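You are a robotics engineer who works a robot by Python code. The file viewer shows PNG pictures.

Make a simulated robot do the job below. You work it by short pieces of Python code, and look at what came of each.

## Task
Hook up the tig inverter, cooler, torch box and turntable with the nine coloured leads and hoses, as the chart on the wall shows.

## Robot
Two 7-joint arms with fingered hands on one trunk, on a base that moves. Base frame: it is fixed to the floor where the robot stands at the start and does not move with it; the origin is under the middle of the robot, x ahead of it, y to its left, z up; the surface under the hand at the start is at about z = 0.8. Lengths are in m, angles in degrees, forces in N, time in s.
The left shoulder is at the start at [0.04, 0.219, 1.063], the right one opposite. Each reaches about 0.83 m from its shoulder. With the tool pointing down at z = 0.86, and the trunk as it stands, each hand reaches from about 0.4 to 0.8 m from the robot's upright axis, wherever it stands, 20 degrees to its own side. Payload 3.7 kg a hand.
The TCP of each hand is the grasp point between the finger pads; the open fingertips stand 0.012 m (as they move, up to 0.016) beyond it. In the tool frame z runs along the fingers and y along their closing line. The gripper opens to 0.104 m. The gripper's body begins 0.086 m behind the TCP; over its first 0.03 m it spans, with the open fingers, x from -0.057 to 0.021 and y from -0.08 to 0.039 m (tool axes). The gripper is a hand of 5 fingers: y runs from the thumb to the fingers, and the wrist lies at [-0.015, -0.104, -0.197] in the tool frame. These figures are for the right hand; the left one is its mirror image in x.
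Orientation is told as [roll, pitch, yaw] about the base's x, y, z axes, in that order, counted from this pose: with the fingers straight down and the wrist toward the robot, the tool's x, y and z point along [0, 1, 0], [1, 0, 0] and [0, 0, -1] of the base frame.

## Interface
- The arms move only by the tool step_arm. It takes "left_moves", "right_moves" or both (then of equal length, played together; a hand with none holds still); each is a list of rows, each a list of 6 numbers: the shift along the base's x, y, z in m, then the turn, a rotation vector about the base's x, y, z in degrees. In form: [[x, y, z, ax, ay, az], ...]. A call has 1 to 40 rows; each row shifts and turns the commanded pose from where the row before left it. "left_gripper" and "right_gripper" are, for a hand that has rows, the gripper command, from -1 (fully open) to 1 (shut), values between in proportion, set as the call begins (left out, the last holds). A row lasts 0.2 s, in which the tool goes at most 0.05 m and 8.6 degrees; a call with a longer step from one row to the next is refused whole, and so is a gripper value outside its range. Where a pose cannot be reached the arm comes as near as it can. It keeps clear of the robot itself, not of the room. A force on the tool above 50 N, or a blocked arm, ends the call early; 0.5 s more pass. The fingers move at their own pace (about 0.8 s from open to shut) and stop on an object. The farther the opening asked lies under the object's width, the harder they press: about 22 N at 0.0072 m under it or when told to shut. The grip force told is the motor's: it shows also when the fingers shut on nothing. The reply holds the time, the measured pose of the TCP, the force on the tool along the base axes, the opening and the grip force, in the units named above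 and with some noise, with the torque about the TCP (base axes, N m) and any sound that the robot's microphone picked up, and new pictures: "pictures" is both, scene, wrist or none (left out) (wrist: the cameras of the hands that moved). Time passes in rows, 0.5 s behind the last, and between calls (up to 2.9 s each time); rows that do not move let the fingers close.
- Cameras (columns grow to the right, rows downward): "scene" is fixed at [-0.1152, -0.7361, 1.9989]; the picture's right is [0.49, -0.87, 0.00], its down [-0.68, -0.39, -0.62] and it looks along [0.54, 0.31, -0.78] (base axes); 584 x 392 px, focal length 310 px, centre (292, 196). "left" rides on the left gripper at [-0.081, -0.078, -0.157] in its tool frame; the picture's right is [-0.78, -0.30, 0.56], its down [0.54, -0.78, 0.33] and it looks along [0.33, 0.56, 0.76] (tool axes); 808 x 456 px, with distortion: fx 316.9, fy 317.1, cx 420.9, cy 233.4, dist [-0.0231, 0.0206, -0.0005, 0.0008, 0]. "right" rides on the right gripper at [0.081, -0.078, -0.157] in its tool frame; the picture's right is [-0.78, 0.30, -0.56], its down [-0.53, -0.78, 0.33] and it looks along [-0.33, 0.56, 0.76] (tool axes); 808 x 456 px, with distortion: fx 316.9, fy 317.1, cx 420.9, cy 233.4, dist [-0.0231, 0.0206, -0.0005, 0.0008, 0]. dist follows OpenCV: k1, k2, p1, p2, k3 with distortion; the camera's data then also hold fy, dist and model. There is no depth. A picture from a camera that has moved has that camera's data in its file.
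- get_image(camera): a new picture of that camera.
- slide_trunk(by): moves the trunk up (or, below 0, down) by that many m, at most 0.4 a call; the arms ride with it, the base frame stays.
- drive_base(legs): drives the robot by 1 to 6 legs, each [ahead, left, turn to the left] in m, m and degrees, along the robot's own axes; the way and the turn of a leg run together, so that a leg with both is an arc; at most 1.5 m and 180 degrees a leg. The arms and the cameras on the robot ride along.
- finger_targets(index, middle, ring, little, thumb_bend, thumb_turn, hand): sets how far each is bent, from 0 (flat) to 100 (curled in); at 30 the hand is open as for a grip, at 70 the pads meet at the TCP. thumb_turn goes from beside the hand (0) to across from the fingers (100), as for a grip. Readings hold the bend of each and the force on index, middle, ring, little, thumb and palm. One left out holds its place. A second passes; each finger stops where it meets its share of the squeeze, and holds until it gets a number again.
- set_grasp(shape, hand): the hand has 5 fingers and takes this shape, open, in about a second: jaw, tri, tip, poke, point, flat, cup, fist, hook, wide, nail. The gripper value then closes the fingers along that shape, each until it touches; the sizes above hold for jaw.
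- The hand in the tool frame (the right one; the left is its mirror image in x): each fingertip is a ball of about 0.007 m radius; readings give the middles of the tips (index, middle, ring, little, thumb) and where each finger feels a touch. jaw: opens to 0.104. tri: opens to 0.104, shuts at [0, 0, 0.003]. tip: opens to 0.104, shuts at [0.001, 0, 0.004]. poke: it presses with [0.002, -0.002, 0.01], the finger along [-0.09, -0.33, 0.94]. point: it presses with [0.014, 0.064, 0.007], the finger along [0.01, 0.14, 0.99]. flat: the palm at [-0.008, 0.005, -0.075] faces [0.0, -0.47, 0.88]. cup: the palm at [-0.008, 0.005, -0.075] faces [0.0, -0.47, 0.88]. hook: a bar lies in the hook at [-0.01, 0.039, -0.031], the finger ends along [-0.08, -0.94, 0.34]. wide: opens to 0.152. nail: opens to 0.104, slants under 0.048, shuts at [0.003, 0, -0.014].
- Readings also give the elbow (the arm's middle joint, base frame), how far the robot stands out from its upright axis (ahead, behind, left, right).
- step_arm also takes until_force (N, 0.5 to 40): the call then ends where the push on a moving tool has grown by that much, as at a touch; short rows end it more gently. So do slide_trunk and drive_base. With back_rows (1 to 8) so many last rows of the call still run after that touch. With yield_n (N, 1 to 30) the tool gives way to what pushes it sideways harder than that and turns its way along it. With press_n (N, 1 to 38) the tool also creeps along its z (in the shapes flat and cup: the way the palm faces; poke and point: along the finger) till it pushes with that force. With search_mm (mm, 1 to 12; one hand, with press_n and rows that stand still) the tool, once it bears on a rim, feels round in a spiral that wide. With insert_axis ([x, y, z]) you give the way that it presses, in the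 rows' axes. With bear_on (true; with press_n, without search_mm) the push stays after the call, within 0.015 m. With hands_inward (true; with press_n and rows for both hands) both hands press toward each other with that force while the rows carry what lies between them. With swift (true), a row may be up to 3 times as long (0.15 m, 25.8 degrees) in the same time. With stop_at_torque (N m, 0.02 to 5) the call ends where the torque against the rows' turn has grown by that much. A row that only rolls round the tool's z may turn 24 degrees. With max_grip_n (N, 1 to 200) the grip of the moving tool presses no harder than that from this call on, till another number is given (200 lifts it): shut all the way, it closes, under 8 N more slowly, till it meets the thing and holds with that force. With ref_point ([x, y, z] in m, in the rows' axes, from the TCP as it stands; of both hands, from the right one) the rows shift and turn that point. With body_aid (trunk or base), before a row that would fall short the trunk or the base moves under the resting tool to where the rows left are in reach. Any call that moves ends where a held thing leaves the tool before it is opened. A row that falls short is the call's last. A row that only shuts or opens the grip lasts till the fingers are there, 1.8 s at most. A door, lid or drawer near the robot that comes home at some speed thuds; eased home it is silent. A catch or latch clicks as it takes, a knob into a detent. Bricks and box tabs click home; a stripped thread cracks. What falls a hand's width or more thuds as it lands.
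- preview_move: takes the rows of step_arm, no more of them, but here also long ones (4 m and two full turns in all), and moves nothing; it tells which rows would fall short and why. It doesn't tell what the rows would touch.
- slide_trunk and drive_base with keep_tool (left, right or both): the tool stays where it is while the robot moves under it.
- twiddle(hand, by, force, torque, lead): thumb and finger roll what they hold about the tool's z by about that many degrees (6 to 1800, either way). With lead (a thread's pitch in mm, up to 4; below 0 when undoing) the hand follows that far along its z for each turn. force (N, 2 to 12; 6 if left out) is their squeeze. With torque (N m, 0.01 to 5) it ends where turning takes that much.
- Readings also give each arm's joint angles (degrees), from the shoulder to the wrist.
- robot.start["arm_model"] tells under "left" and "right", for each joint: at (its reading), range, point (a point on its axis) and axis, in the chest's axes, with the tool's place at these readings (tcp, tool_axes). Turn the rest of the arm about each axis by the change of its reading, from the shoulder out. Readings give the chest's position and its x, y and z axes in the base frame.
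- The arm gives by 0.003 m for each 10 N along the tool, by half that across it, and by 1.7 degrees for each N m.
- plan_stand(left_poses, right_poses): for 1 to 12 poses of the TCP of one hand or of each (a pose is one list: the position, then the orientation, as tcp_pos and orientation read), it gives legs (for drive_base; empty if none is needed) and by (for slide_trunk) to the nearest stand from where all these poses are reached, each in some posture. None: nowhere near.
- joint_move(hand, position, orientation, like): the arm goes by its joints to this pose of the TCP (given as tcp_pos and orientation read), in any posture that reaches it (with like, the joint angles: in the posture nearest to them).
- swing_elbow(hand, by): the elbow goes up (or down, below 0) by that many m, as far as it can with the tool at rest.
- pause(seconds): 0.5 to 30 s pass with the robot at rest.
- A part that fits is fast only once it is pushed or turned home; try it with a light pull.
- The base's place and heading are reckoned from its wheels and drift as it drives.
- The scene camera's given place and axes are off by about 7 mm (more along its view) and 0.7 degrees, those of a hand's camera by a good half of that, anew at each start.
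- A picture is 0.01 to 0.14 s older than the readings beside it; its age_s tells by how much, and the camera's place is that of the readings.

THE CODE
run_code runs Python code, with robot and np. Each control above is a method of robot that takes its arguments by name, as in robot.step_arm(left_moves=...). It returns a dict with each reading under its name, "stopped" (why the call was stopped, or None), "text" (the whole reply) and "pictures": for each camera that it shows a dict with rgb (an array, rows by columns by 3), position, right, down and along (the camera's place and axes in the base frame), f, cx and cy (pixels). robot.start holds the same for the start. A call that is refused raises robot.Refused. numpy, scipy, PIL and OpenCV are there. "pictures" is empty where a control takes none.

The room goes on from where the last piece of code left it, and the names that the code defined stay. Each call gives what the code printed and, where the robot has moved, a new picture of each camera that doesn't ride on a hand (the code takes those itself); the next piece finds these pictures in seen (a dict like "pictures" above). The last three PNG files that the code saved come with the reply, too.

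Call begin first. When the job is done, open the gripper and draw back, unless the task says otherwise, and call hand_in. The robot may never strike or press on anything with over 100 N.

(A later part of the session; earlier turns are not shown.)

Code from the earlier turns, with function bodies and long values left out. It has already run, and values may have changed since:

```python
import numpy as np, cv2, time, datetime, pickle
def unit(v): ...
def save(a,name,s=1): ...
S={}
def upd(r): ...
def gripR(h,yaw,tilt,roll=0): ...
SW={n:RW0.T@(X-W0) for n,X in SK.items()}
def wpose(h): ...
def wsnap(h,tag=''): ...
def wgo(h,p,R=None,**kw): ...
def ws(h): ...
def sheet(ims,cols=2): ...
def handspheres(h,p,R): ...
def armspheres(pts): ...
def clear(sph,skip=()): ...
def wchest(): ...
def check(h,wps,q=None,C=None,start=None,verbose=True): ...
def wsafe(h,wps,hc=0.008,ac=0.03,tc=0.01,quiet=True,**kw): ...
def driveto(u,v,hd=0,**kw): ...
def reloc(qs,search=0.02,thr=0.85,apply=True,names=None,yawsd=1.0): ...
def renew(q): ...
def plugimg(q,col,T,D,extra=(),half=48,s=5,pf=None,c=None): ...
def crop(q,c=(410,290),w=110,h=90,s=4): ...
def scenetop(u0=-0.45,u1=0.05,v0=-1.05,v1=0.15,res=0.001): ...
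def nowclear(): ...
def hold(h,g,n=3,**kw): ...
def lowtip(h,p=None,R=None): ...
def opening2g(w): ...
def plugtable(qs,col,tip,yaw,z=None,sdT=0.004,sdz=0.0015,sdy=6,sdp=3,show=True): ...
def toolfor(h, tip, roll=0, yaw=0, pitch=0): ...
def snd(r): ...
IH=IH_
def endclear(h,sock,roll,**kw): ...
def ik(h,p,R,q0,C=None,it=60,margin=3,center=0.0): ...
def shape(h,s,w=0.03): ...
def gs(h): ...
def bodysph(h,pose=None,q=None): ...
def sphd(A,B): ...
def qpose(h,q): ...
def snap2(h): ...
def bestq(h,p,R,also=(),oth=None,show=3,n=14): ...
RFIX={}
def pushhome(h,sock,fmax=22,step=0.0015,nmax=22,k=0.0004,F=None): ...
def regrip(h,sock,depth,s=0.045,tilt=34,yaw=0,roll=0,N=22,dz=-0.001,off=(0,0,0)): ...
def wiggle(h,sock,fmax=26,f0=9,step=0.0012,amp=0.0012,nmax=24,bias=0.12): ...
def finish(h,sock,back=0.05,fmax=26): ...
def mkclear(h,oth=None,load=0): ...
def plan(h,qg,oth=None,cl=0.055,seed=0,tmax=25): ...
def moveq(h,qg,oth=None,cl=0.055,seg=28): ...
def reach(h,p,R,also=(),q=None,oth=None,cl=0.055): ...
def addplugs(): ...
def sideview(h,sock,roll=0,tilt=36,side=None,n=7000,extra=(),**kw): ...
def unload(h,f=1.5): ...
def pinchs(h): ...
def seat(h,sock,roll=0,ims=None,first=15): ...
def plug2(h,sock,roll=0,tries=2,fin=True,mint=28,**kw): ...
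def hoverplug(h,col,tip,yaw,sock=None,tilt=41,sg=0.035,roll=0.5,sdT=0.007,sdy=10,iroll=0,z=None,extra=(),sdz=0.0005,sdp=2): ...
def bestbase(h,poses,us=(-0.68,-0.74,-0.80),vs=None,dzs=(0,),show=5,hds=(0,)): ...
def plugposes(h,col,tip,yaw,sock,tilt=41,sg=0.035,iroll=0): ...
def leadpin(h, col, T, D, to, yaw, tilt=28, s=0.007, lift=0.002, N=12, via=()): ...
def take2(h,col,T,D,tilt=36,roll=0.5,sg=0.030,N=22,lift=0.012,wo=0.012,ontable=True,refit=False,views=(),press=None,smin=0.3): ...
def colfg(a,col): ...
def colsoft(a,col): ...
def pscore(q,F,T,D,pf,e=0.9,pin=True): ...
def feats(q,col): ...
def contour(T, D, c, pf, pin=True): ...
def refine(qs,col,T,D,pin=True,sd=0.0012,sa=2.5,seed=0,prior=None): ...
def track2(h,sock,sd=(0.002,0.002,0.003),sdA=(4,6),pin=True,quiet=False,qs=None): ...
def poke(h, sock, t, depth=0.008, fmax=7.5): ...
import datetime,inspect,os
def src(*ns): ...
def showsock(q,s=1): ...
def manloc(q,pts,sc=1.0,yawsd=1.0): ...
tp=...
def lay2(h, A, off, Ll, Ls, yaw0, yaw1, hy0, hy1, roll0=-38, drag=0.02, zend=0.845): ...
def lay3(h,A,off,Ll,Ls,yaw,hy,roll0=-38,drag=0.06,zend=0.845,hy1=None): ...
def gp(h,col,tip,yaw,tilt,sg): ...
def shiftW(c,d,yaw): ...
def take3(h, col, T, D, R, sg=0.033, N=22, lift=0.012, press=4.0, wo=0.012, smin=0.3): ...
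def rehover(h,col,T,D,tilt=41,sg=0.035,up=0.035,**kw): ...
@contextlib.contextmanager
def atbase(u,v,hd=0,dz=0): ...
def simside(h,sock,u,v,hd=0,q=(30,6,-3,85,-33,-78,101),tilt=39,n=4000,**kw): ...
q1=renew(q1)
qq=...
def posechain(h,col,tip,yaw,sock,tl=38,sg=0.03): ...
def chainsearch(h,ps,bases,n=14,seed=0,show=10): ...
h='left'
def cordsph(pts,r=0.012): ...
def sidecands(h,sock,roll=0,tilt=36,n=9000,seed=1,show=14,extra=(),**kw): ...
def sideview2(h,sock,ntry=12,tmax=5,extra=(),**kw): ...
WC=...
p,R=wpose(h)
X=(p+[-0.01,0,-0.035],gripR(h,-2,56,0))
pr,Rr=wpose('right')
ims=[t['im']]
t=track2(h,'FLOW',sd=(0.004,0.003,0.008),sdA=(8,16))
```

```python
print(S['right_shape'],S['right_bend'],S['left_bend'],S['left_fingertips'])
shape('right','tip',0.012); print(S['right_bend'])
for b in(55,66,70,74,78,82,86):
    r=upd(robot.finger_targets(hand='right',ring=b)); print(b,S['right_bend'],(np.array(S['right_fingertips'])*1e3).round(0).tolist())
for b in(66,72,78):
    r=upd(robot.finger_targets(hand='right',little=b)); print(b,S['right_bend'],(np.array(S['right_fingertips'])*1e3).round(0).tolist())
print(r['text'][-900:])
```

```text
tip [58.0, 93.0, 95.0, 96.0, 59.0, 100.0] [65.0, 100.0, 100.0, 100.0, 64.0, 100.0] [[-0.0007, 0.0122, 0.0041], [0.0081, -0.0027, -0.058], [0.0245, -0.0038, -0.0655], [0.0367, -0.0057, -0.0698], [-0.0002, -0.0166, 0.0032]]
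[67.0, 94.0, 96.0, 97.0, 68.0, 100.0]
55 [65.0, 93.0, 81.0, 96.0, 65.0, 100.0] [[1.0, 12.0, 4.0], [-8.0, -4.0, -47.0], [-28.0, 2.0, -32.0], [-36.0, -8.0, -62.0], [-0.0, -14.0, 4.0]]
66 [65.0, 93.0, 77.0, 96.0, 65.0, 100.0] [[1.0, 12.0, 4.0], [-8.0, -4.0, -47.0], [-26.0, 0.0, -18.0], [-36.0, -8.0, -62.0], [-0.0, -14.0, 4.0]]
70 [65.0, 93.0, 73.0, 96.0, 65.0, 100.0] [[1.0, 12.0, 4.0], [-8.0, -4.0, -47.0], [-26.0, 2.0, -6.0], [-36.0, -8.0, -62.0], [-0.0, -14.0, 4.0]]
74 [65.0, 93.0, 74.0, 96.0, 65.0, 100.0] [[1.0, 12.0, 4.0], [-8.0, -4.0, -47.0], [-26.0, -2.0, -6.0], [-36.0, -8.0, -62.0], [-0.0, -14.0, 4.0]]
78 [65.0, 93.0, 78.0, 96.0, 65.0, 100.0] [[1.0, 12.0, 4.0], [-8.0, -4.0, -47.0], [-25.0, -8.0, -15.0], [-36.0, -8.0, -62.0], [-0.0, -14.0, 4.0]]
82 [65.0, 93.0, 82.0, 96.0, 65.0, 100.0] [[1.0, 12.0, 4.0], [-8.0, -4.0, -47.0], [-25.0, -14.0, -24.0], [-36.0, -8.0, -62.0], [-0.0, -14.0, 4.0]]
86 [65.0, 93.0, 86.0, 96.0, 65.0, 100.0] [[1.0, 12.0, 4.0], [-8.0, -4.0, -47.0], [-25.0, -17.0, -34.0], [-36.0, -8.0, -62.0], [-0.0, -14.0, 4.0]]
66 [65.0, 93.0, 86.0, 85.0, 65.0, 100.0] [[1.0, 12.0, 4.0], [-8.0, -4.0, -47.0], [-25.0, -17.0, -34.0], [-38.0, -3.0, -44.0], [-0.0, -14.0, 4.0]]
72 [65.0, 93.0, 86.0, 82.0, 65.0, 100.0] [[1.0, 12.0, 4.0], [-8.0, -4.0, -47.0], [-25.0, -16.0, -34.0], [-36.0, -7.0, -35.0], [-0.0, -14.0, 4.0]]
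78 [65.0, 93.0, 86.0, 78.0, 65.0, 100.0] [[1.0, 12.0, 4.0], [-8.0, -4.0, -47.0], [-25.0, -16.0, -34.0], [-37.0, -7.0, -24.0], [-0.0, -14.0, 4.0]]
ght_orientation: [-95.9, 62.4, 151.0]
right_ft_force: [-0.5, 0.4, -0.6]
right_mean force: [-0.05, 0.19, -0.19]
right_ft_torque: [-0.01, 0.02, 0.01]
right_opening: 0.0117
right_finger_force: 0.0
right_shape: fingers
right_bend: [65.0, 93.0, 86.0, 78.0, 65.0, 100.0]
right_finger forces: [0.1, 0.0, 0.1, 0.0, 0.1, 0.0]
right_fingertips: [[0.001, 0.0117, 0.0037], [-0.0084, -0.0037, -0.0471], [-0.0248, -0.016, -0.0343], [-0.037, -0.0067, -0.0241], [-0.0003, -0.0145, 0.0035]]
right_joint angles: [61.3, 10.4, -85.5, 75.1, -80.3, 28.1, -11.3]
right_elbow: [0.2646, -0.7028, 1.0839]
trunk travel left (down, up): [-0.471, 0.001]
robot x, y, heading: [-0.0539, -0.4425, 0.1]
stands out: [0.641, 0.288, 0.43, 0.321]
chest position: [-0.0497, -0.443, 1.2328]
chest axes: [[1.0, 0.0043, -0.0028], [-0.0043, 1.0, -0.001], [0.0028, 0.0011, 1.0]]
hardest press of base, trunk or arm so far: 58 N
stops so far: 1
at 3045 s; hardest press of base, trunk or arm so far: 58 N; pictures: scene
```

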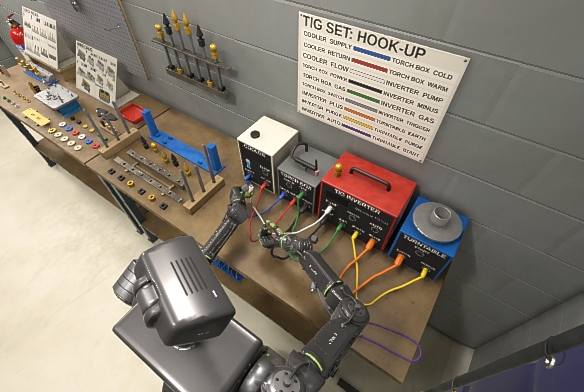

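```python
upd(robot.set_grasp(shape='tip',hand='right')); hold('right',opening2g(0.02),2)
pr0,Rr0=pr.copy(),Rr.copy(); p_,_=wpose('right'); wsafe('right',[(p_+[-0.02,-0.10,0.05],Rr)],step=0.02,quiet=False)
R=gripR(h,10,46,0); W=[(np.array([-0.20,-0.135,0.89]),gripR(h,5,50,0)),(np.array([-0.285,-0.14,0.85]),R)]
print([round(sphd(bodysph(h,x),bodysph('right')),3) for x in W]); wsafe(h,W,step=0.01,ang=4,quiet=False); gs(h); qa=wsnap(h)
G=np.array([-0.27,-0.138,0.815]); G[2]+=0.806-lowtip(h,G,R)[[0,2]].min(); print(G,clear(handspheres(h,G,R)))
r=wsafe(h,[(np.array([-0.283,-0.14,0.835]),R),(G,R)],step=0.003,tc=-1,hc=0.001); ws(h); qb=wsnap(h); qc=wsnap('right')
save(sheet([qa['rgb'],qb['rgb'],qc['rgb']],2),'a.png')
```

```text
check right hand (0.107, 'knuck', 'table') arm (0.11, 'upper', 'screen') tip (0.143, 'tcp', 'table') ikerr 0.000 margin 37 q2max 30 [65, 30, -84, 96, -79, 30, -7]
[0.107, 0.136]
check left hand (0.044, 'knuck', 'table') arm (0.121, 'fore', 'table') tip (0.04, 'tcp', 'table') ikerr 0.000 margin 29 q2max 11 [-6, 7, 0, 112, -41, -74, 119]
  open 0.0100 motor 9.4 ff [9.1, 0.1, 0.0, 0.1, 9.0, 0.1] tips [[-2.6, 11.8, 5.2], [-1.1, -11.9, 2.4]] touch [(0, [0.1, -3.7, -0.9]), (4, [0.2, 2.5, 0.2])]
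[-0.27   -0.138   0.8147] (0.009, 'knuck', 'table')
left w [-0.2685 -0.1373  0.8145] F [0.2 2.2 4.5] T [-0.05, -0.01, 0.04] open 0.008 ff [15.0, 0.0, 0.0, 0.0, 17.1, 0.0] q [-4, 12, -5, 102, -39, -72, 128] elb [-0.694 -0.234  0.925]
at 3060 s; hardest press of base, trunk or arm so far: 58 N; pictures: scene, a.png
```

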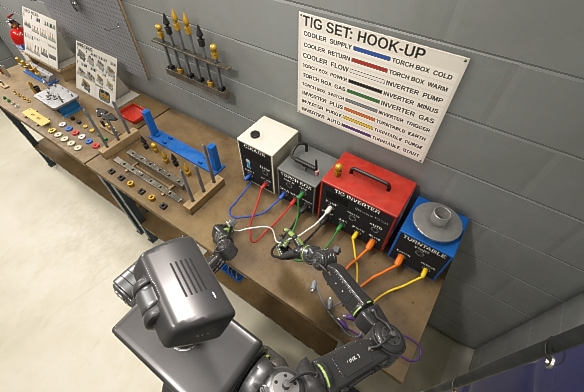

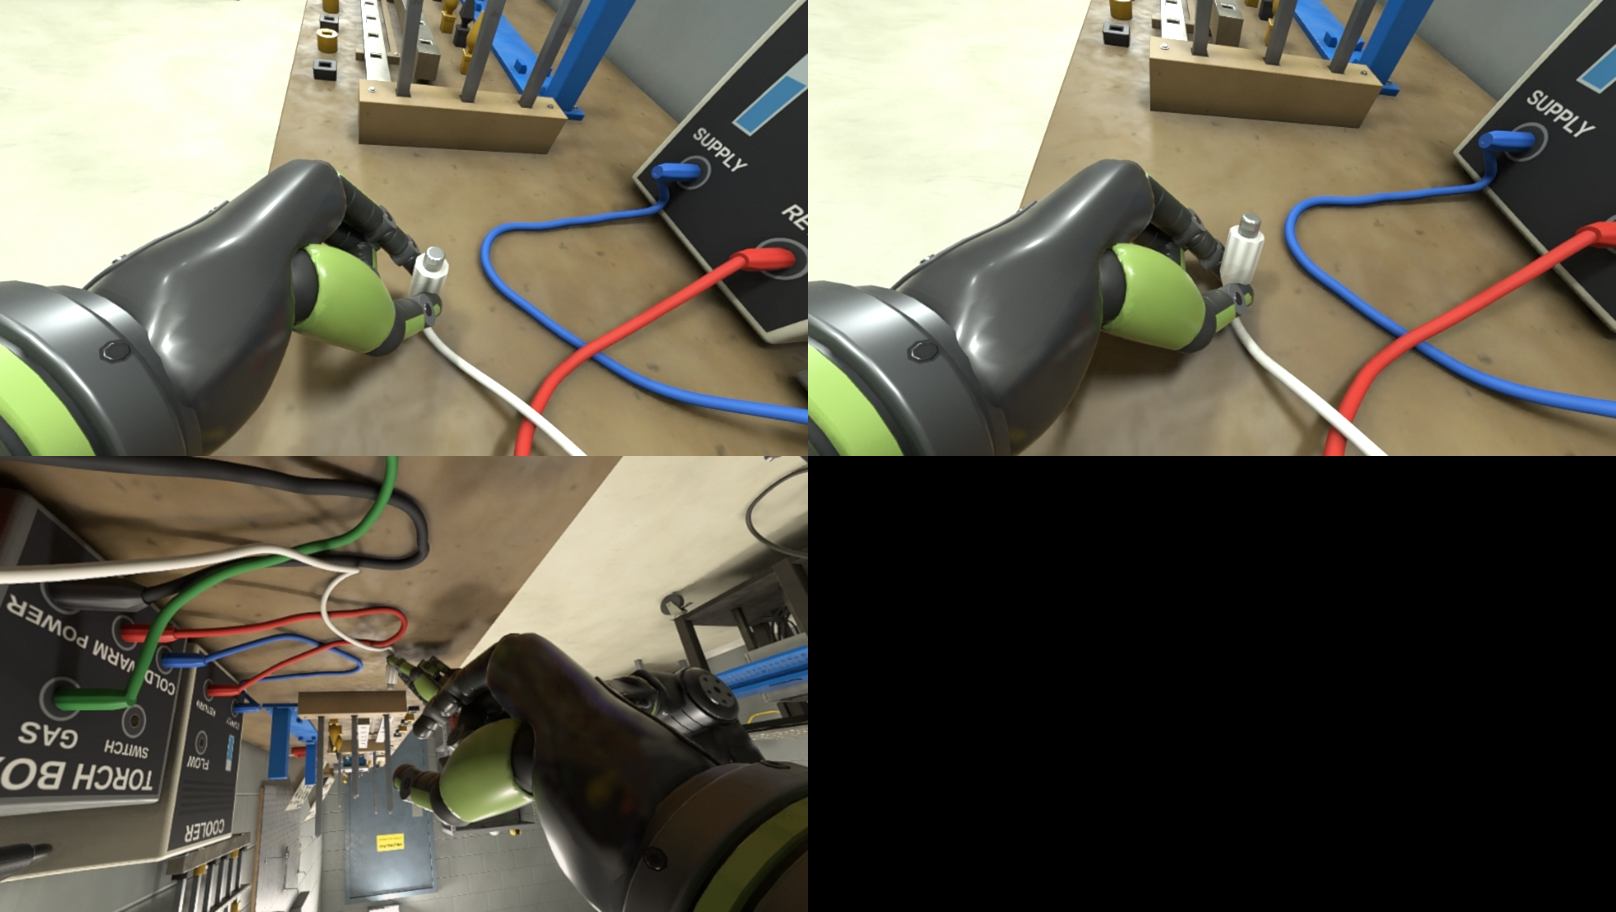

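```python
p,R=wpose(h); z=p[2]+0.004
wsafe(h,[(np.array([-0.275,-0.13,z]),R),(np.array([-0.29,-0.095,z]),R),(np.array([-0.295,-0.13,z]),R),(np.array([-0.275,-0.165,z]),R)],step=0.006,tc=-1,hc=0.001); gs(h); qa=wsnap(h)
hold(h,opening2g(0.02),2); hold(h,opening2g(0.04),3); qb=wsnap(h); wgo(h,wpose(h)[0]+[-0.02,0,0.06],R,step=0.01); qc=wsnap(h)
save(sheet([qa['rgb'],qb['rgb'],qc['rgb']],2),'a.png')
```

```text
open 0.0066 motor 22.5 ff [16.4, 0.0, 0.0, 0.1, 16.8, 0.0] tips [[-2.2, 7.0, 4.7], [-5.6, -8.7, 1.2]] touch [(0, [-1.4, -0.7, -2.6]), (4, [0.4, 0.7, -0.5])]
at 3071 s; hardest press of base, trunk or arm so far: 58 N; pictures: scene, a.png
```

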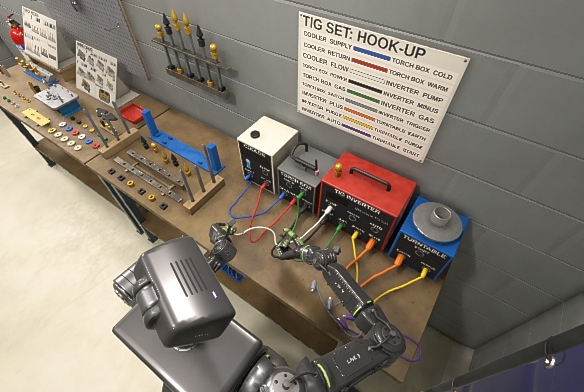

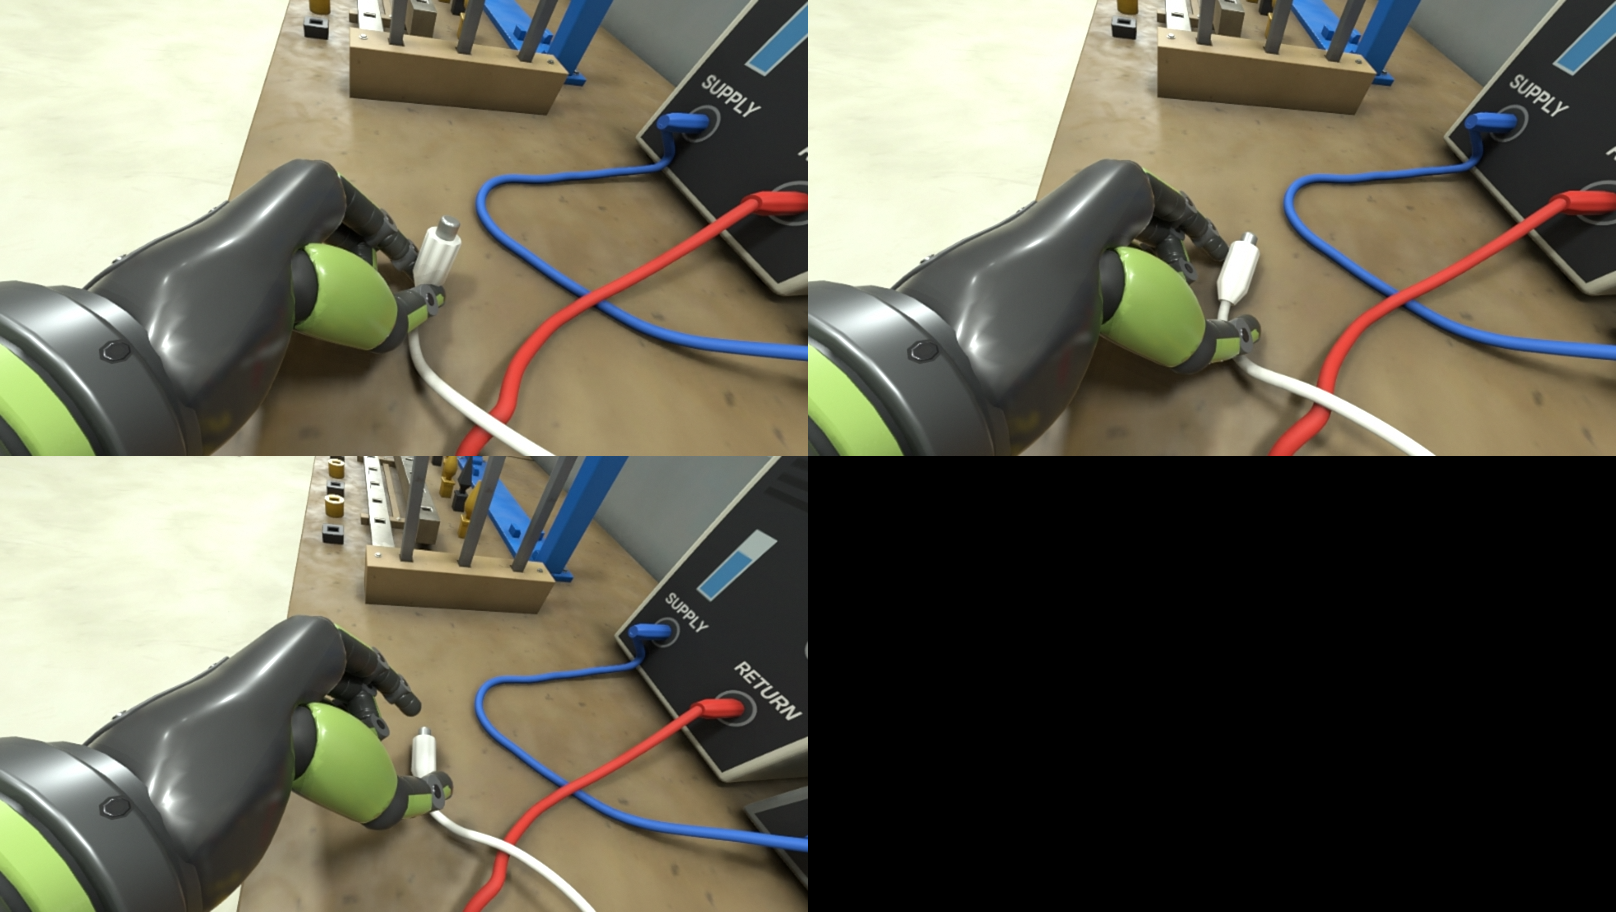

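```python
T,D=plugtable([qc],'white',(-0.275,-0.125),100,sdT=0.012,sdy=15,sdz=0.0005,sdp=2); im0=plugimg(qc,'white',T,D,half=56,s=4)
shape(h,'tip',0.03); wsafe(h,[(np.array([-0.27,-0.17,0.97]),gripR(h,-5,38,0))],step=0.025)
moveq('right',[6,2,-22,125,0,-20,20],bodysph(h)+WC)
with atbase(-0.75,-0.59,-28): print(clear(armspheres(ik('right',*qpose('right',np.array(S['right_joint angles'])),S['right_joint angles'],wchest())[2])))
r=driveto(-0.75,-0.59,-28,keep_tool='left'); print(r['stopped']); ws(h); print(nowclear()); save(im0,'a.png')
```

```text
white tip [-0.272  -0.1178  0.8091] yaw 80.7 pitch -0.4 score 0.97
   way [[33, 17, -37, 108, -43, -46, 33], [6, 2, -22, 125, 0, -20, 20]]
right w [-0.232  -0.5282  1.1373] F [-0.   0.2 -0.7] T [0.03, 0.03, -0.02] open 0.0196 ff [0.0, 0.0, 0.0, 0.0, 0.0, 0.0] q [11, 12, -29, 126, -24, -24, 51] elb [-0.614 -0.79   0.93 ]
(0.097, 'upper', 'screen')
base [ -0.748  -0.592 -28.347]
None
left w [-0.2679 -0.173   0.9693] F [ 0.  -0.1  0.4] T [-0.02, 0.0, 0.01] open 0.0301 ff [0.0, 0.0, 0.0, 0.0, 0.1, 0.1] q [-29, 20, 53, 134, 4, -87, 95] elb [-0.665 -0.241  0.97 ]
{'left': ((0.225, 'fore', 'table'), (0.173, 'knuck', 'table')), 'right': ((0.102, 'upper', 'screen'), (0.145, 'knuck', 'screen'))}
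at 3086 s; hardest press of base, trunk or arm so far: 58 N; pictures: scene, a.png
```

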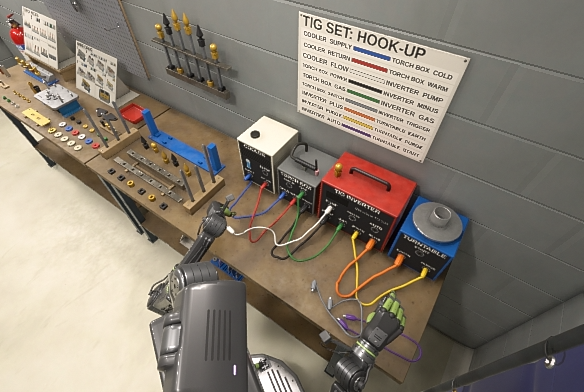

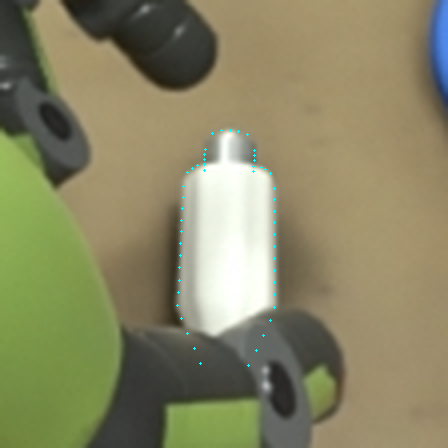

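```python
G,R=gp(h,'white',T[:2],81,42,0.034)
W=[(np.array([-0.275,-0.16,0.95]),gripR(h,28,38,0)),(np.array([-0.28,-0.15,0.92]),gripR(h,55,40,0))]
wsafe(h,W,step=0.02,ang=5); ws(h); upd(robot.swing_elbow(hand=h,by=0.03))
wsafe(h,[(G+[0,0,0.045]-R[:,1]*[1,1,0]*0.016-D*0.008,R)],step=0.012,ang=4); ws(h); q=wsnap(h)
T,D=plugtable([q],'white',T[:2],81,sdT=0.01,sdy=10,sdz=0.0005,sdp=2)
T,D,im0=rehover(h,'white',T,D,tilt=42,sg=0.034,up=0.03); ws(h)
ok,ims=take2(h,'white',T,D,tilt=42,sg=0.034,N=22,wo=0.011,lift=0.008,press=3.5); print(ok); ws(h); save(sheet([im0]+ims,3),'a.png')
```

```text
left w [-0.2783 -0.1503  0.9195] F [-0.4  0.2  0.1] T [0.01, 0.0, 0.03] open 0.0301 ff [0.1, 0.1, 0.0, 0.0, 0.0, 0.0] q [6, 12, 39, 109, -51, -113, 122] elb [-0.534 -0.364  0.929]
left w [-0.2638 -0.164   0.8543] F [ 0.2 -0.6  0.1] T [-0.01, 0.0, 0.01] open 0.0301 ff [0.0, 0.1, 0.0, 0.0, 0.0, 0.0] q [34, 2, 62, 79, -83, -99, 144] elb [-0.435 -0.472  0.976]
white tip [-0.2695 -0.1218  0.8087] yaw 82.3 pitch -1.0 score 1.11
white tip [-0.2701 -0.1214  0.8087] yaw 82.5 pitch -0.8 score 1.03
left w [-0.265  -0.1654  0.8427] F [-1.2  0.8  0.1] T [0.0, -0.01, -0.01] open 0.0301 ff [0.1, 0.0, 0.1, 0.0, 0.0, 0.0] q [34, 2, 63, 77, -82, -99, 147] elb [-0.435 -0.476  0.975]
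   centring -0.4 mm, s off -0.6, fit 1.13
STOPPED: stopped in row 3 (left hand): the held thing left the tool; the commanded pose is now the measured one
touch True tips low [0.8071 0.8382 0.8081]
   pressed 4.7 N [3.7, 0.1, 0.0, 0.1, 1.2, 0.0] [0.8024 0.8031]
  open 0.0250 motor 0.0 ff [0.1, 0.0, 0.1, 0.0, 4.3, 0.0] tips [[0.0, 18.6, 4.2], [-0.2, -19.7, 3.2]] touch [(4, [6.1, -2.0, 7.7])]
   gap 38.3 mm F [0.07, -0.05, 4.42]
  open 0.0246 motor 0.0 ff [0.1, 0.0, 0.1, 0.1, 0.0, 0.1] tips [[0.0, 18.6, 4.2], [-0.2, -19.7, 3.2]] touch [(4, [6.1, -2.0, 7.7])]
inhand [-0.0193  0.0028  0.0347] tilt 46.7 skew 2.9 moved mm [5.5 4.8 7.4] score 1.10 gaps [18.9 35.6 22.1] s [34.6 77.9 37.1] | world tip [-0.2726 -0.1203  0.805 ] yaw 85.7 pitch -4.4
True
left w [-0.275  -0.158   0.8182] F [ 0.4  0.6 -0.2] T [0.0, -0.02, 0.02] open 0.0246 ff [0.0, 0.0, 0.0, 0.1, 0.1, 0.0] q [32, 3, 64, 74, -80, -97, 151] elb [-0.444 -0.468  0.968]
at 3113 s; hardest press of base, trunk or arm so far: 58 N; pictures: scene, a.png
```

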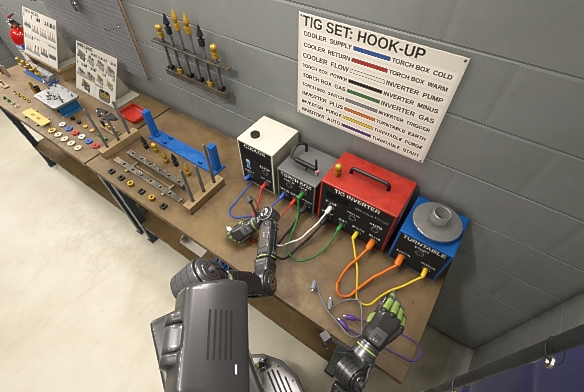

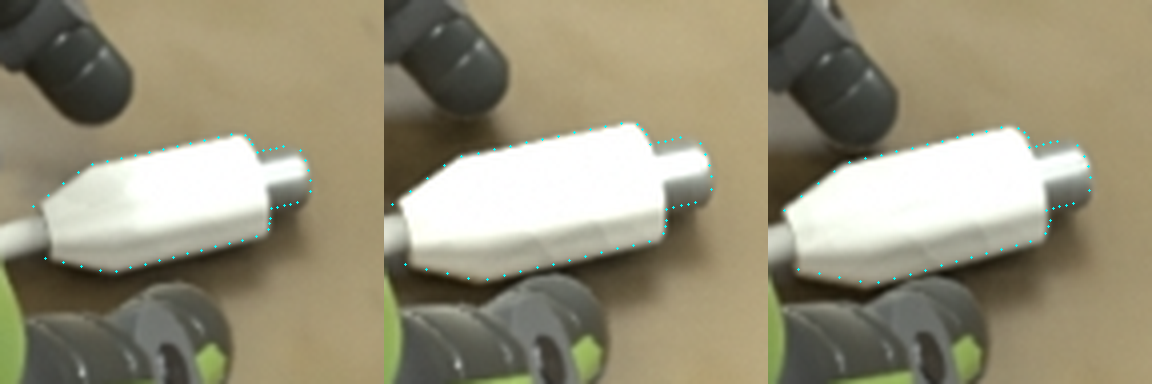

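```python
print(S['left_shape'],S['left_bend']); hold(h,opening2g(0.031),3); gs(h)
T,D,im0=rehover(h,'white',T,D,tilt=42,sg=0.034,up=0.025)
ok,ims=take2(h,'white',T,D,tilt=42,sg=0.034,N=22,wo=0.011,lift=0.008,press=2.5); print(ok); ws(h); save(sheet([im0]+ims,3),'a.png')
```

```text
tip [61.0, 93.0, 95.0, 96.0, 61.0, 100.0]
  open 0.0303 motor 0.1 ff [0.0, 0.1, 0.0, 0.1, 0.0, 0.0] tips [[-0.2, 22.0, 3.8], [-0.2, -22.5, 2.4]] touch [(4, [6.1, 0.8, 8.5])]
white tip [-0.2713 -0.1198  0.8088] yaw 84.4 pitch -0.7 score 1.09
   centring -0.2 mm, s off 0.4, fit 1.09
STOPPED: stopped in row 6 (left hand): the force on the tool changed by as much as was asked; the commanded pose now lies on the row's line, as far along as the tool got
touch True tips low [0.8023 0.8335 0.8028]
   pressed 3.6 N [1.7, 0.0, 0.1, 0.0, 1.6, 0.0] [0.8025 0.8028]
  open 0.0150 motor 22.3 ff [19.9, 0.1, 0.0, 0.0, 22.3, 0.0] tips [[-2.0, 12.4, 4.3], [-2.7, -13.2, 2.1]] touch [(0, [0.4, -2.5, -1.0]), (4, [1.5, 4.8, 0.7])]
   gap 25.7 mm F [0.14, -0.04, 3.33]
  open 0.0161 motor 9.8 ff [8.1, 0.1, 0.0, 0.0, 8.2, 0.0] tips [[-0.6, 12.5, 3.3], [-1.4, -14.8, 2.7]] touch [(0, [-0.2, -3.0, -0.3]), (4, [-0.1, 5.7, -0.2])]
inhand [-0.0256  0.0013  0.0241] tilt 39.4 skew 4.0 moved mm [-0.5  1.7 -1.1] score 0.95 gaps [13.5 43.6 13.8] s [31.6 79.5 33.3] | world tip [-0.274  -0.1214  0.8166] yaw 88.3 pitch 2.5
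True
left w [-0.2762 -0.1573  0.8175] F [1.7 0.4 0. ] T [0.02, 0.04, 0.03] open 0.0161 ff [8.2, 0.0, 0.0, 0.1, 8.2, 0.0] q [32, 4, 65, 73, -80, -98, 151] elb [-0.436 -0.465  0.972]
at 3128 s; hardest press of base, trunk or arm so far: 58 N; pictures: scene, a.png
```

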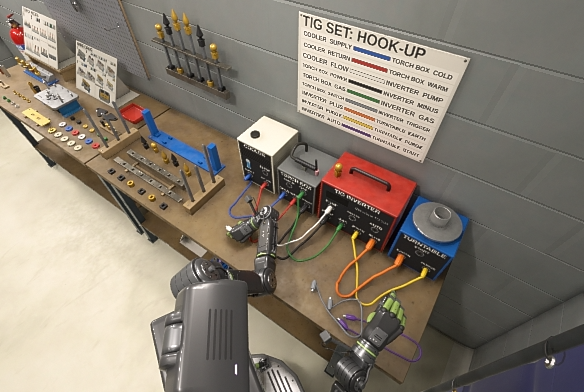

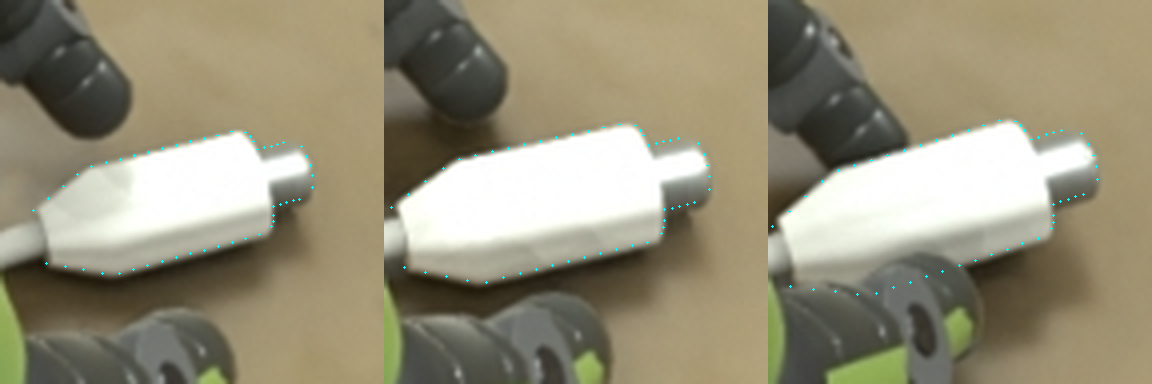

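```python
w=[toolfor(h,(-0.262,-0.125,0.855),yaw=82,pitch=8),toolfor(h,(-0.20,-0.12,0.905),yaw=70,pitch=14),toolfor(h,(-0.13,-0.12,0.945),yaw=48,pitch=16),toolfor(h,(-0.06,-0.133,0.955),yaw=18,pitch=14)]
c=check(h,w); ims=[]
for x in w:
    wsafe(h,[x],step=0.009,ang=3.5); ims.append(crop(wsnap(h),(425,290),60,60,3))
gs(h); ws(h); save(sheet(ims,4),'a.png')
```

```text
check left hand (0.03, 'knuck', 'table') arm (0.098, 'upper', 'table') tip (0.025, 'tcp', 'table') ikerr 0.000 margin 18 q2max 9 [20, 9, 52, 96, -42, -60, 96]
  open 0.0164 motor 10.1 ff [8.3, 0.0, 0.0, 0.0, 8.3, 0.0] tips [[-0.6, 12.5, 3.3], [-0.6, -13.8, 2.4]] touch [(0, [-0.1, -3.9, 0.3]), (4, [0.2, 4.9, 0.0])]
left w [-0.0941 -0.1423  0.9481] F [ 0.9 -0.3  0. ] T [-0.01, -0.02, 0.0] open 0.0164 ff [8.3, 0.0, 0.0, 0.0, 8.3, 0.0] q [20, 10, 52, 96, -41, -60, 96] elb [-0.476 -0.409  0.945]
at 3138 s; hardest press of base, trunk or arm so far: 58 N; pictures: scene, a.png
```

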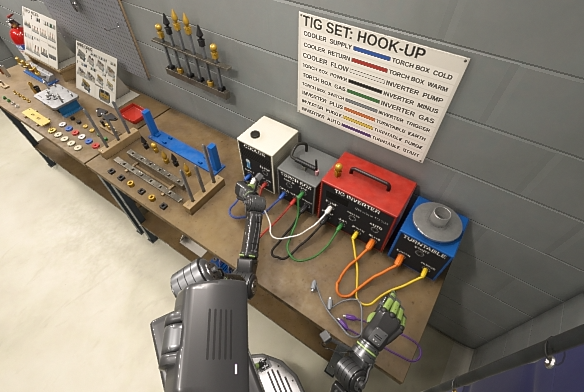

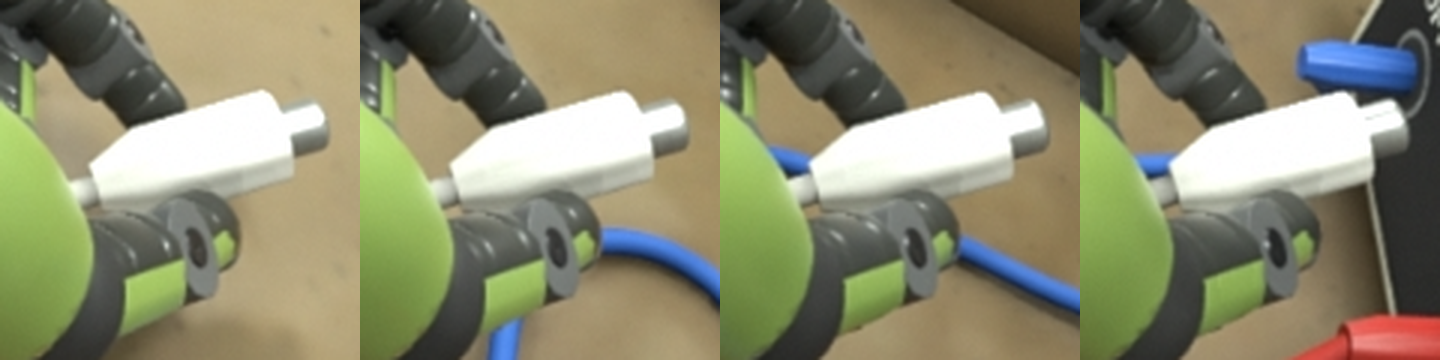

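```python
r=driveto(-0.73,-0.52,0,keep_tool='left'); print(r['stopped']); gs(h); ws(h); q=wsnap(h); x=reloc([q],names=['FLOW','SWITCH']); 
WC=cordsph([(-0.04,-0.4865,0.935),(-0.12,-0.45,0.89),(-0.19,-0.35,0.83),(-0.19,-0.23,0.86),(-0.12,-0.16,0.93)],0.008)+cordsph([(-0.04,-0.347,0.935),(-0.11,-0.38,0.88),(-0.2,-0.42,0.82)],0.005)
sideview2(h,'FLOW',tilt=42,az=(16,42),el=(0,32),dist=(0.2,0.42),extra=WC)
t=track2(h,'FLOW',sd=(0.004,0.005,0.005),sdA=(8,10)); save(sheet([t['qs'][0]['rgb'],t['qs'][1]['rgb']],1),'b.png'); save(t['im'],'a.png')
```

```text
base [-0.734 -0.519  0.953]
None
  open 0.0151 motor 9.7 ff [7.4, 0.1, 0.0, 0.0, 7.4, 0.1] tips [[-0.8, 14.3, 4.1], [-0.6, -13.8, 2.4]] touch [(0, [-0.1, -4.2, -0.6]), (4, [0.2, 6.2, 0.3])]
left w [-0.0996 -0.1319  0.9489] F [0.2 0.5 0. ] T [0.01, -0.02, -0.03] open 0.0151 ff [7.4, 0.1, 0.0, 0.0, 7.4, 0.1] q [33, -14, 21, 80, -65, -59, 110] elb [-0.509 -0.366  0.983]
reloc: too few rings 1
   side 1: d 0.40 el 1 az 32 [309. 123.] cl 0.030 0.147 tcp [-0.06 -0.39  1.  ]
   way [[33, 15, -43, 93, -17, 9, 29], [50, 3, -55, 58, -35, 10, 21]]
right w [-0.0541 -0.3853  0.995 ] F [-0.2  0.7  0. ] T [0.02, -0.02, -0.02] open 0.0196 ff [0.1, 0.0, 0.0, 0.0, 0.0, 0.0] q [49, 2, -53, 57, -42, 10, 26] elb [-0.44  -0.73   1.033]
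  off mm [-66.5  12.7  23.1] yaw 10.7 pitch 24.6 fit 0.82 0.47 moved 3.9 pinch 2.0 rings 0.00 1.00 (0.0 8.0 mm) tilt 29/51
at 3151 s; hardest press of base, trunk or arm so far: 58 N; pictures: scene, b.png, a.png
```

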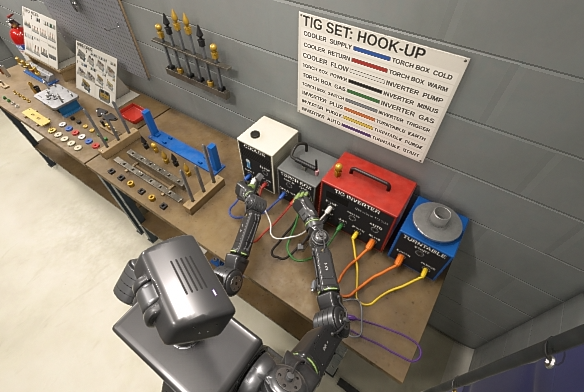

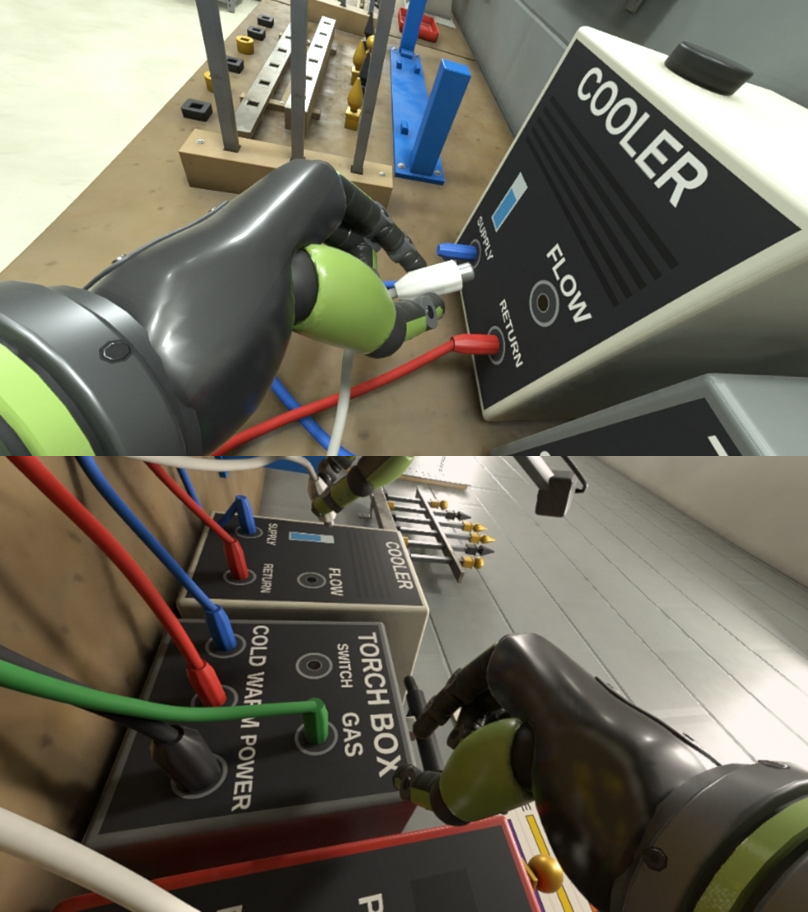

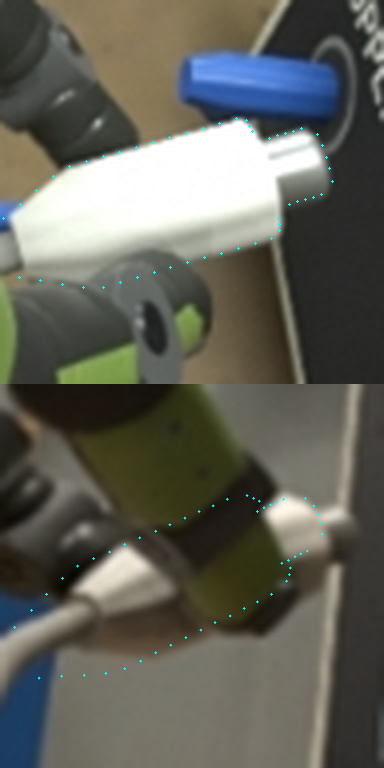

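```python
qa,qb=snap2(h); x=reloc([qa,qb],names=['FLOW','SWITCH'],search=0.02); RFIX.clear()
IH[h]['T']=np.array([-0.0256,0.0013,0.0241]); IH[h]['D']=unit(np.array([-np.cos(np.radians(38)),0.05,np.sin(np.radians(38))]))
t=track2(h,'FLOW',sd=(0.003,0.003,0.004),sdA=(6,8)); save(t['im'],'a.png'); print(nowclear())
```

```text
reloc n=3 rms 0.44 px  du -2.6 dv 8.3 mm yaw 0.25 dz 0.4 ['FLOW', 'SWITCH']
  off mm [-63.9   5.7  21. ] yaw 15.1 pitch 17.4 fit 0.83 0.47 moved 2.1 pinch 1.0 rings 1.00 1.00 (0.1 1.2 mm) tilt 36/51
{'left': ((0.146, 'upper', 'table'), (0.107, 'thumb', 'cooler')), 'right': ((0.148, 'fore', 'p_PUMP'), (0.061, 'thumb', 'p_PUMP'))}
at 3152 s; hardest press of base, trunk or arm so far: 58 N; pictures: scene, a.png
```

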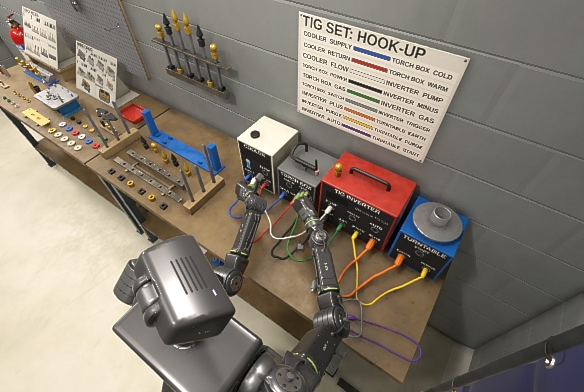

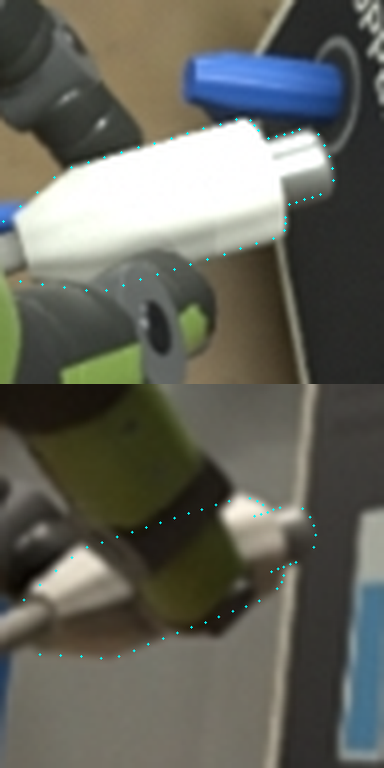

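```python
F=SW['FLOW']; w=[toolfor(h,F+[-0.014,0,0.018],yaw=10,pitch=15),toolfor(h,F+[-0.012,0,0.0],yaw=3,pitch=4)]
print(endclear(h,'FLOW',0)); ims=[]
for x in w:
    wsafe(h,[x],step=0.006,ang=3,hc=0.005,tc=0.005); t=track2(h,'FLOW',sd=(0.002,0.002,0.004),sdA=(5,9)); ims.append(t['im'])
save(sheet(ims,2),'a.png'); gs(h)
```

```text
(0.032, 'thumb', 'cooler')
  off mm [-13.9  -0.5  17.5] yaw 9.4 pitch 16.0 fit 0.74 0.41 moved 1.0 pinch 1.2 rings 0.88 1.00 (0.6 1.0 mm) tilt 35/50
  off mm [-11.2  -0.1   2.4] yaw 1.8 pitch 5.9 fit 0.79 0.44 moved 0.6 pinch 0.8 rings 1.00 0.91 (0.3 0.8 mm) tilt 34/40
  open 0.0167 motor 9.6 ff [8.7, 0.0, 0.1, 0.0, 8.8, 0.0] tips [[-0.5, 14.2, 3.6], [-0.6, -13.8, 2.4]] touch [(0, [-0.9, -5.8, -0.6]), (4, [-0.2, 4.9, -0.2])]
at 3157 s; hardest press of base, trunk or arm so far: 58 N; pictures: scene, a.png
```

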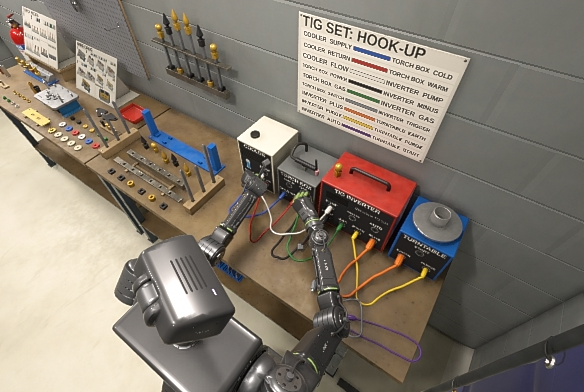

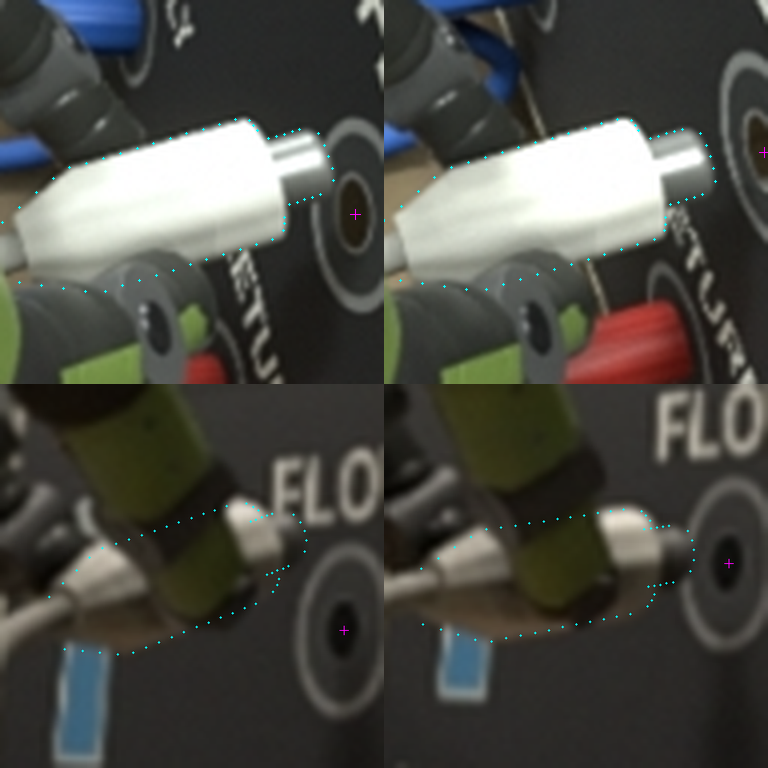

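```python
ok=plug2(h,'FLOW',0,mint=30,turns=1,n=6,atol=3); print(ok)
```

```text
off mm [-11.3  -1.1   1.7] yaw 0.2 pitch 4.7 fit 0.80 0.46 moved 1.1 pinch 0.5 rings 1.00 0.90 (0.2 0.8 mm) tilt 35/40
  off mm [-7.3 -0.2  0.3] yaw 0.2 pitch -0.1 fit 0.76 0.40 moved 0.7 pinch 1.1 rings 1.00 0.89 (0.9 1.2 mm) tilt 35/35
  off mm [-5.  -0.1 -0.7] yaw 0.1 pitch 0.2 fit 0.71 0.39 moved 0.4 pinch 0.9 rings 0.87 0.84 (0.5 1.3 mm) tilt 35/35
  off mm [-5.   0.4  0.1] yaw 2.9 pitch 0.3 fit 0.66 0.37 moved 0.8 pinch 0.9 rings 0.87 0.87 (0.6 1.2 mm) tilt 35/35
  off mm [5.7 0.4 0.4] yaw -3.1 pitch -0.1 fit 0.67 0.36 moved 2.0 pinch 1.1 rings 0.84 0.81 (0.5 0.9 mm) tilt 35/35
   poke -1.0:0.4 0.5:-0.4 2.0:-1.3 2.8:-1.9 4.3:-2.6 5.8:-3.7 7.3:-5.7 8.8:-7.2 10.3:-9.6 lever [1.6 0.1] lat [-0.4  0. ]
push 8.2:[-7, -3, -1]heard: snap lat mm [-0.4  0. ]
pull (u mm, N) [(8.0, -2.4), (7.5, 1.2), (6.6, 4.1)]
DONE 14 FLOW
True
at 3178 s; hardest press of base, trunk or arm so far: 58 N; pictures: scene, a.png
```

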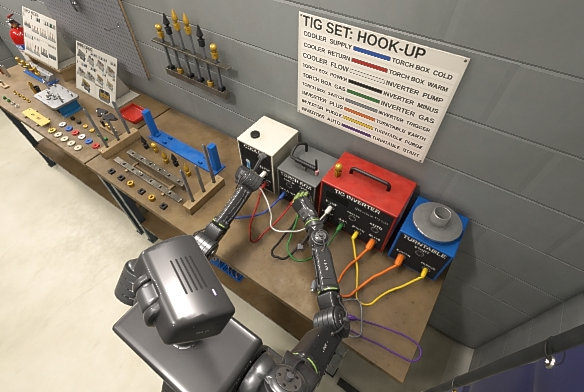

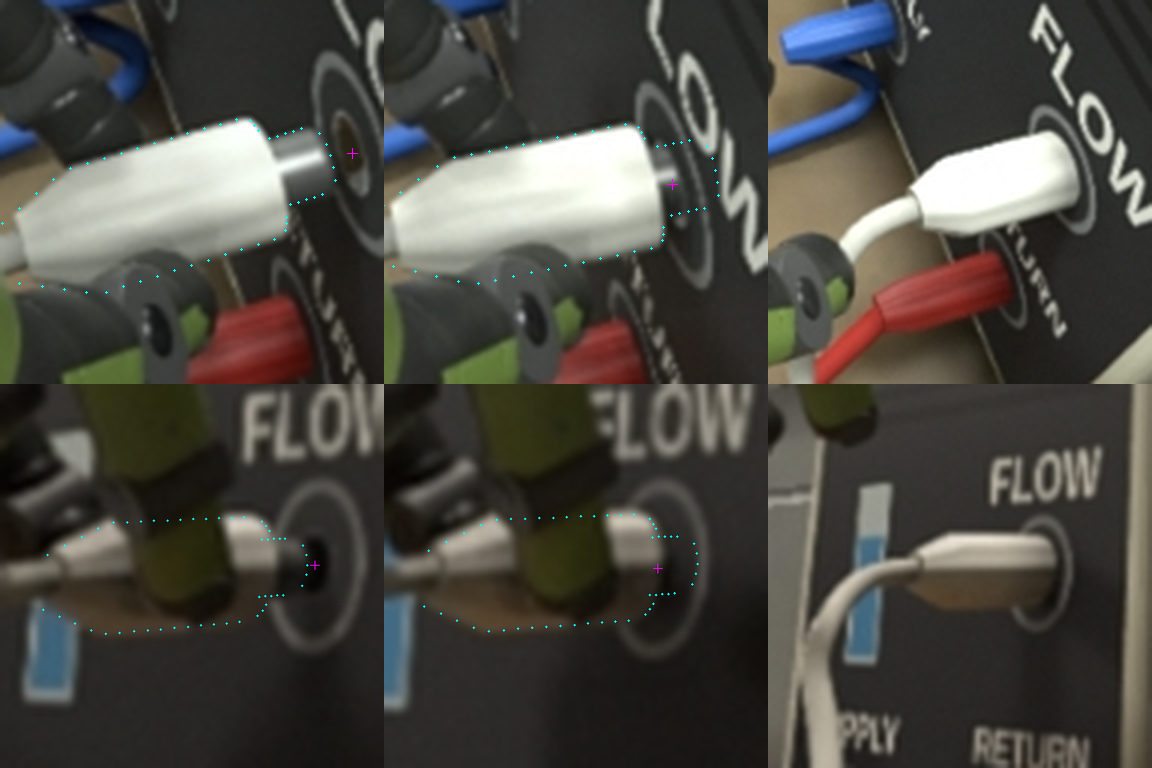

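```python
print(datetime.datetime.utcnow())
LIB=''.join(inspect.getsource(f) if False else '' for f in ())
p,R=wpose(h); wsafe(h,[(p+[-0.03,0,0.05],R)],step=0.02)
moveq('left',[22,25,-15,115,0,-50,70],bodysph('right')+WC)
h='right'; tp=(np.array([-0.36,-0.72,0.95]),gripR(h,85,10,0)); qq=bestq(h,*tp); moveq(h,qq,bodysph('left')+WC); wgo(h,*tp,step=0.02); q1=wsnap(h); x=reloc([q1]); q1=renew(q1)
save(q1['rgb'],'b.png',1.3); save(scenetop(-0.45,0.05,-1.05,0.0),'a.png')
```

```text
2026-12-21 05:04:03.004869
   way [[22, 25, -15, 115, 0, -50, 70]]
left w [-0.1274 -0.3153  1.0857] F [ 0.1  0.8 -0.1] T [0.02, -0.02, 0.01] open 0.0332 ff [0.0, 0.0, 0.0, 0.0, 0.0, 0.0] q [22, 28, -17, 115, -1, -50, 74] elb [-0.57  -0.157  0.981]
Traceback (most recent call last):
  File "code337", line 5, in <module>
    h='right'; tp=(np.array([-0.36,-0.72,0.95]),gripR(h,85,10,0)); qq=bestq(h,*tp); moveq(h,qq,bodysph('left')+WC); wgo(h,*tp,step=0.02); q1=wsnap(h); x=reloc([q1]); q1=renew(q1)
                                                                      ~~~~~^^^^^^^
RuntimeError: no posture
at 3183 s; hardest press of base, trunk or arm so far: 58 N; pictures: scene
```

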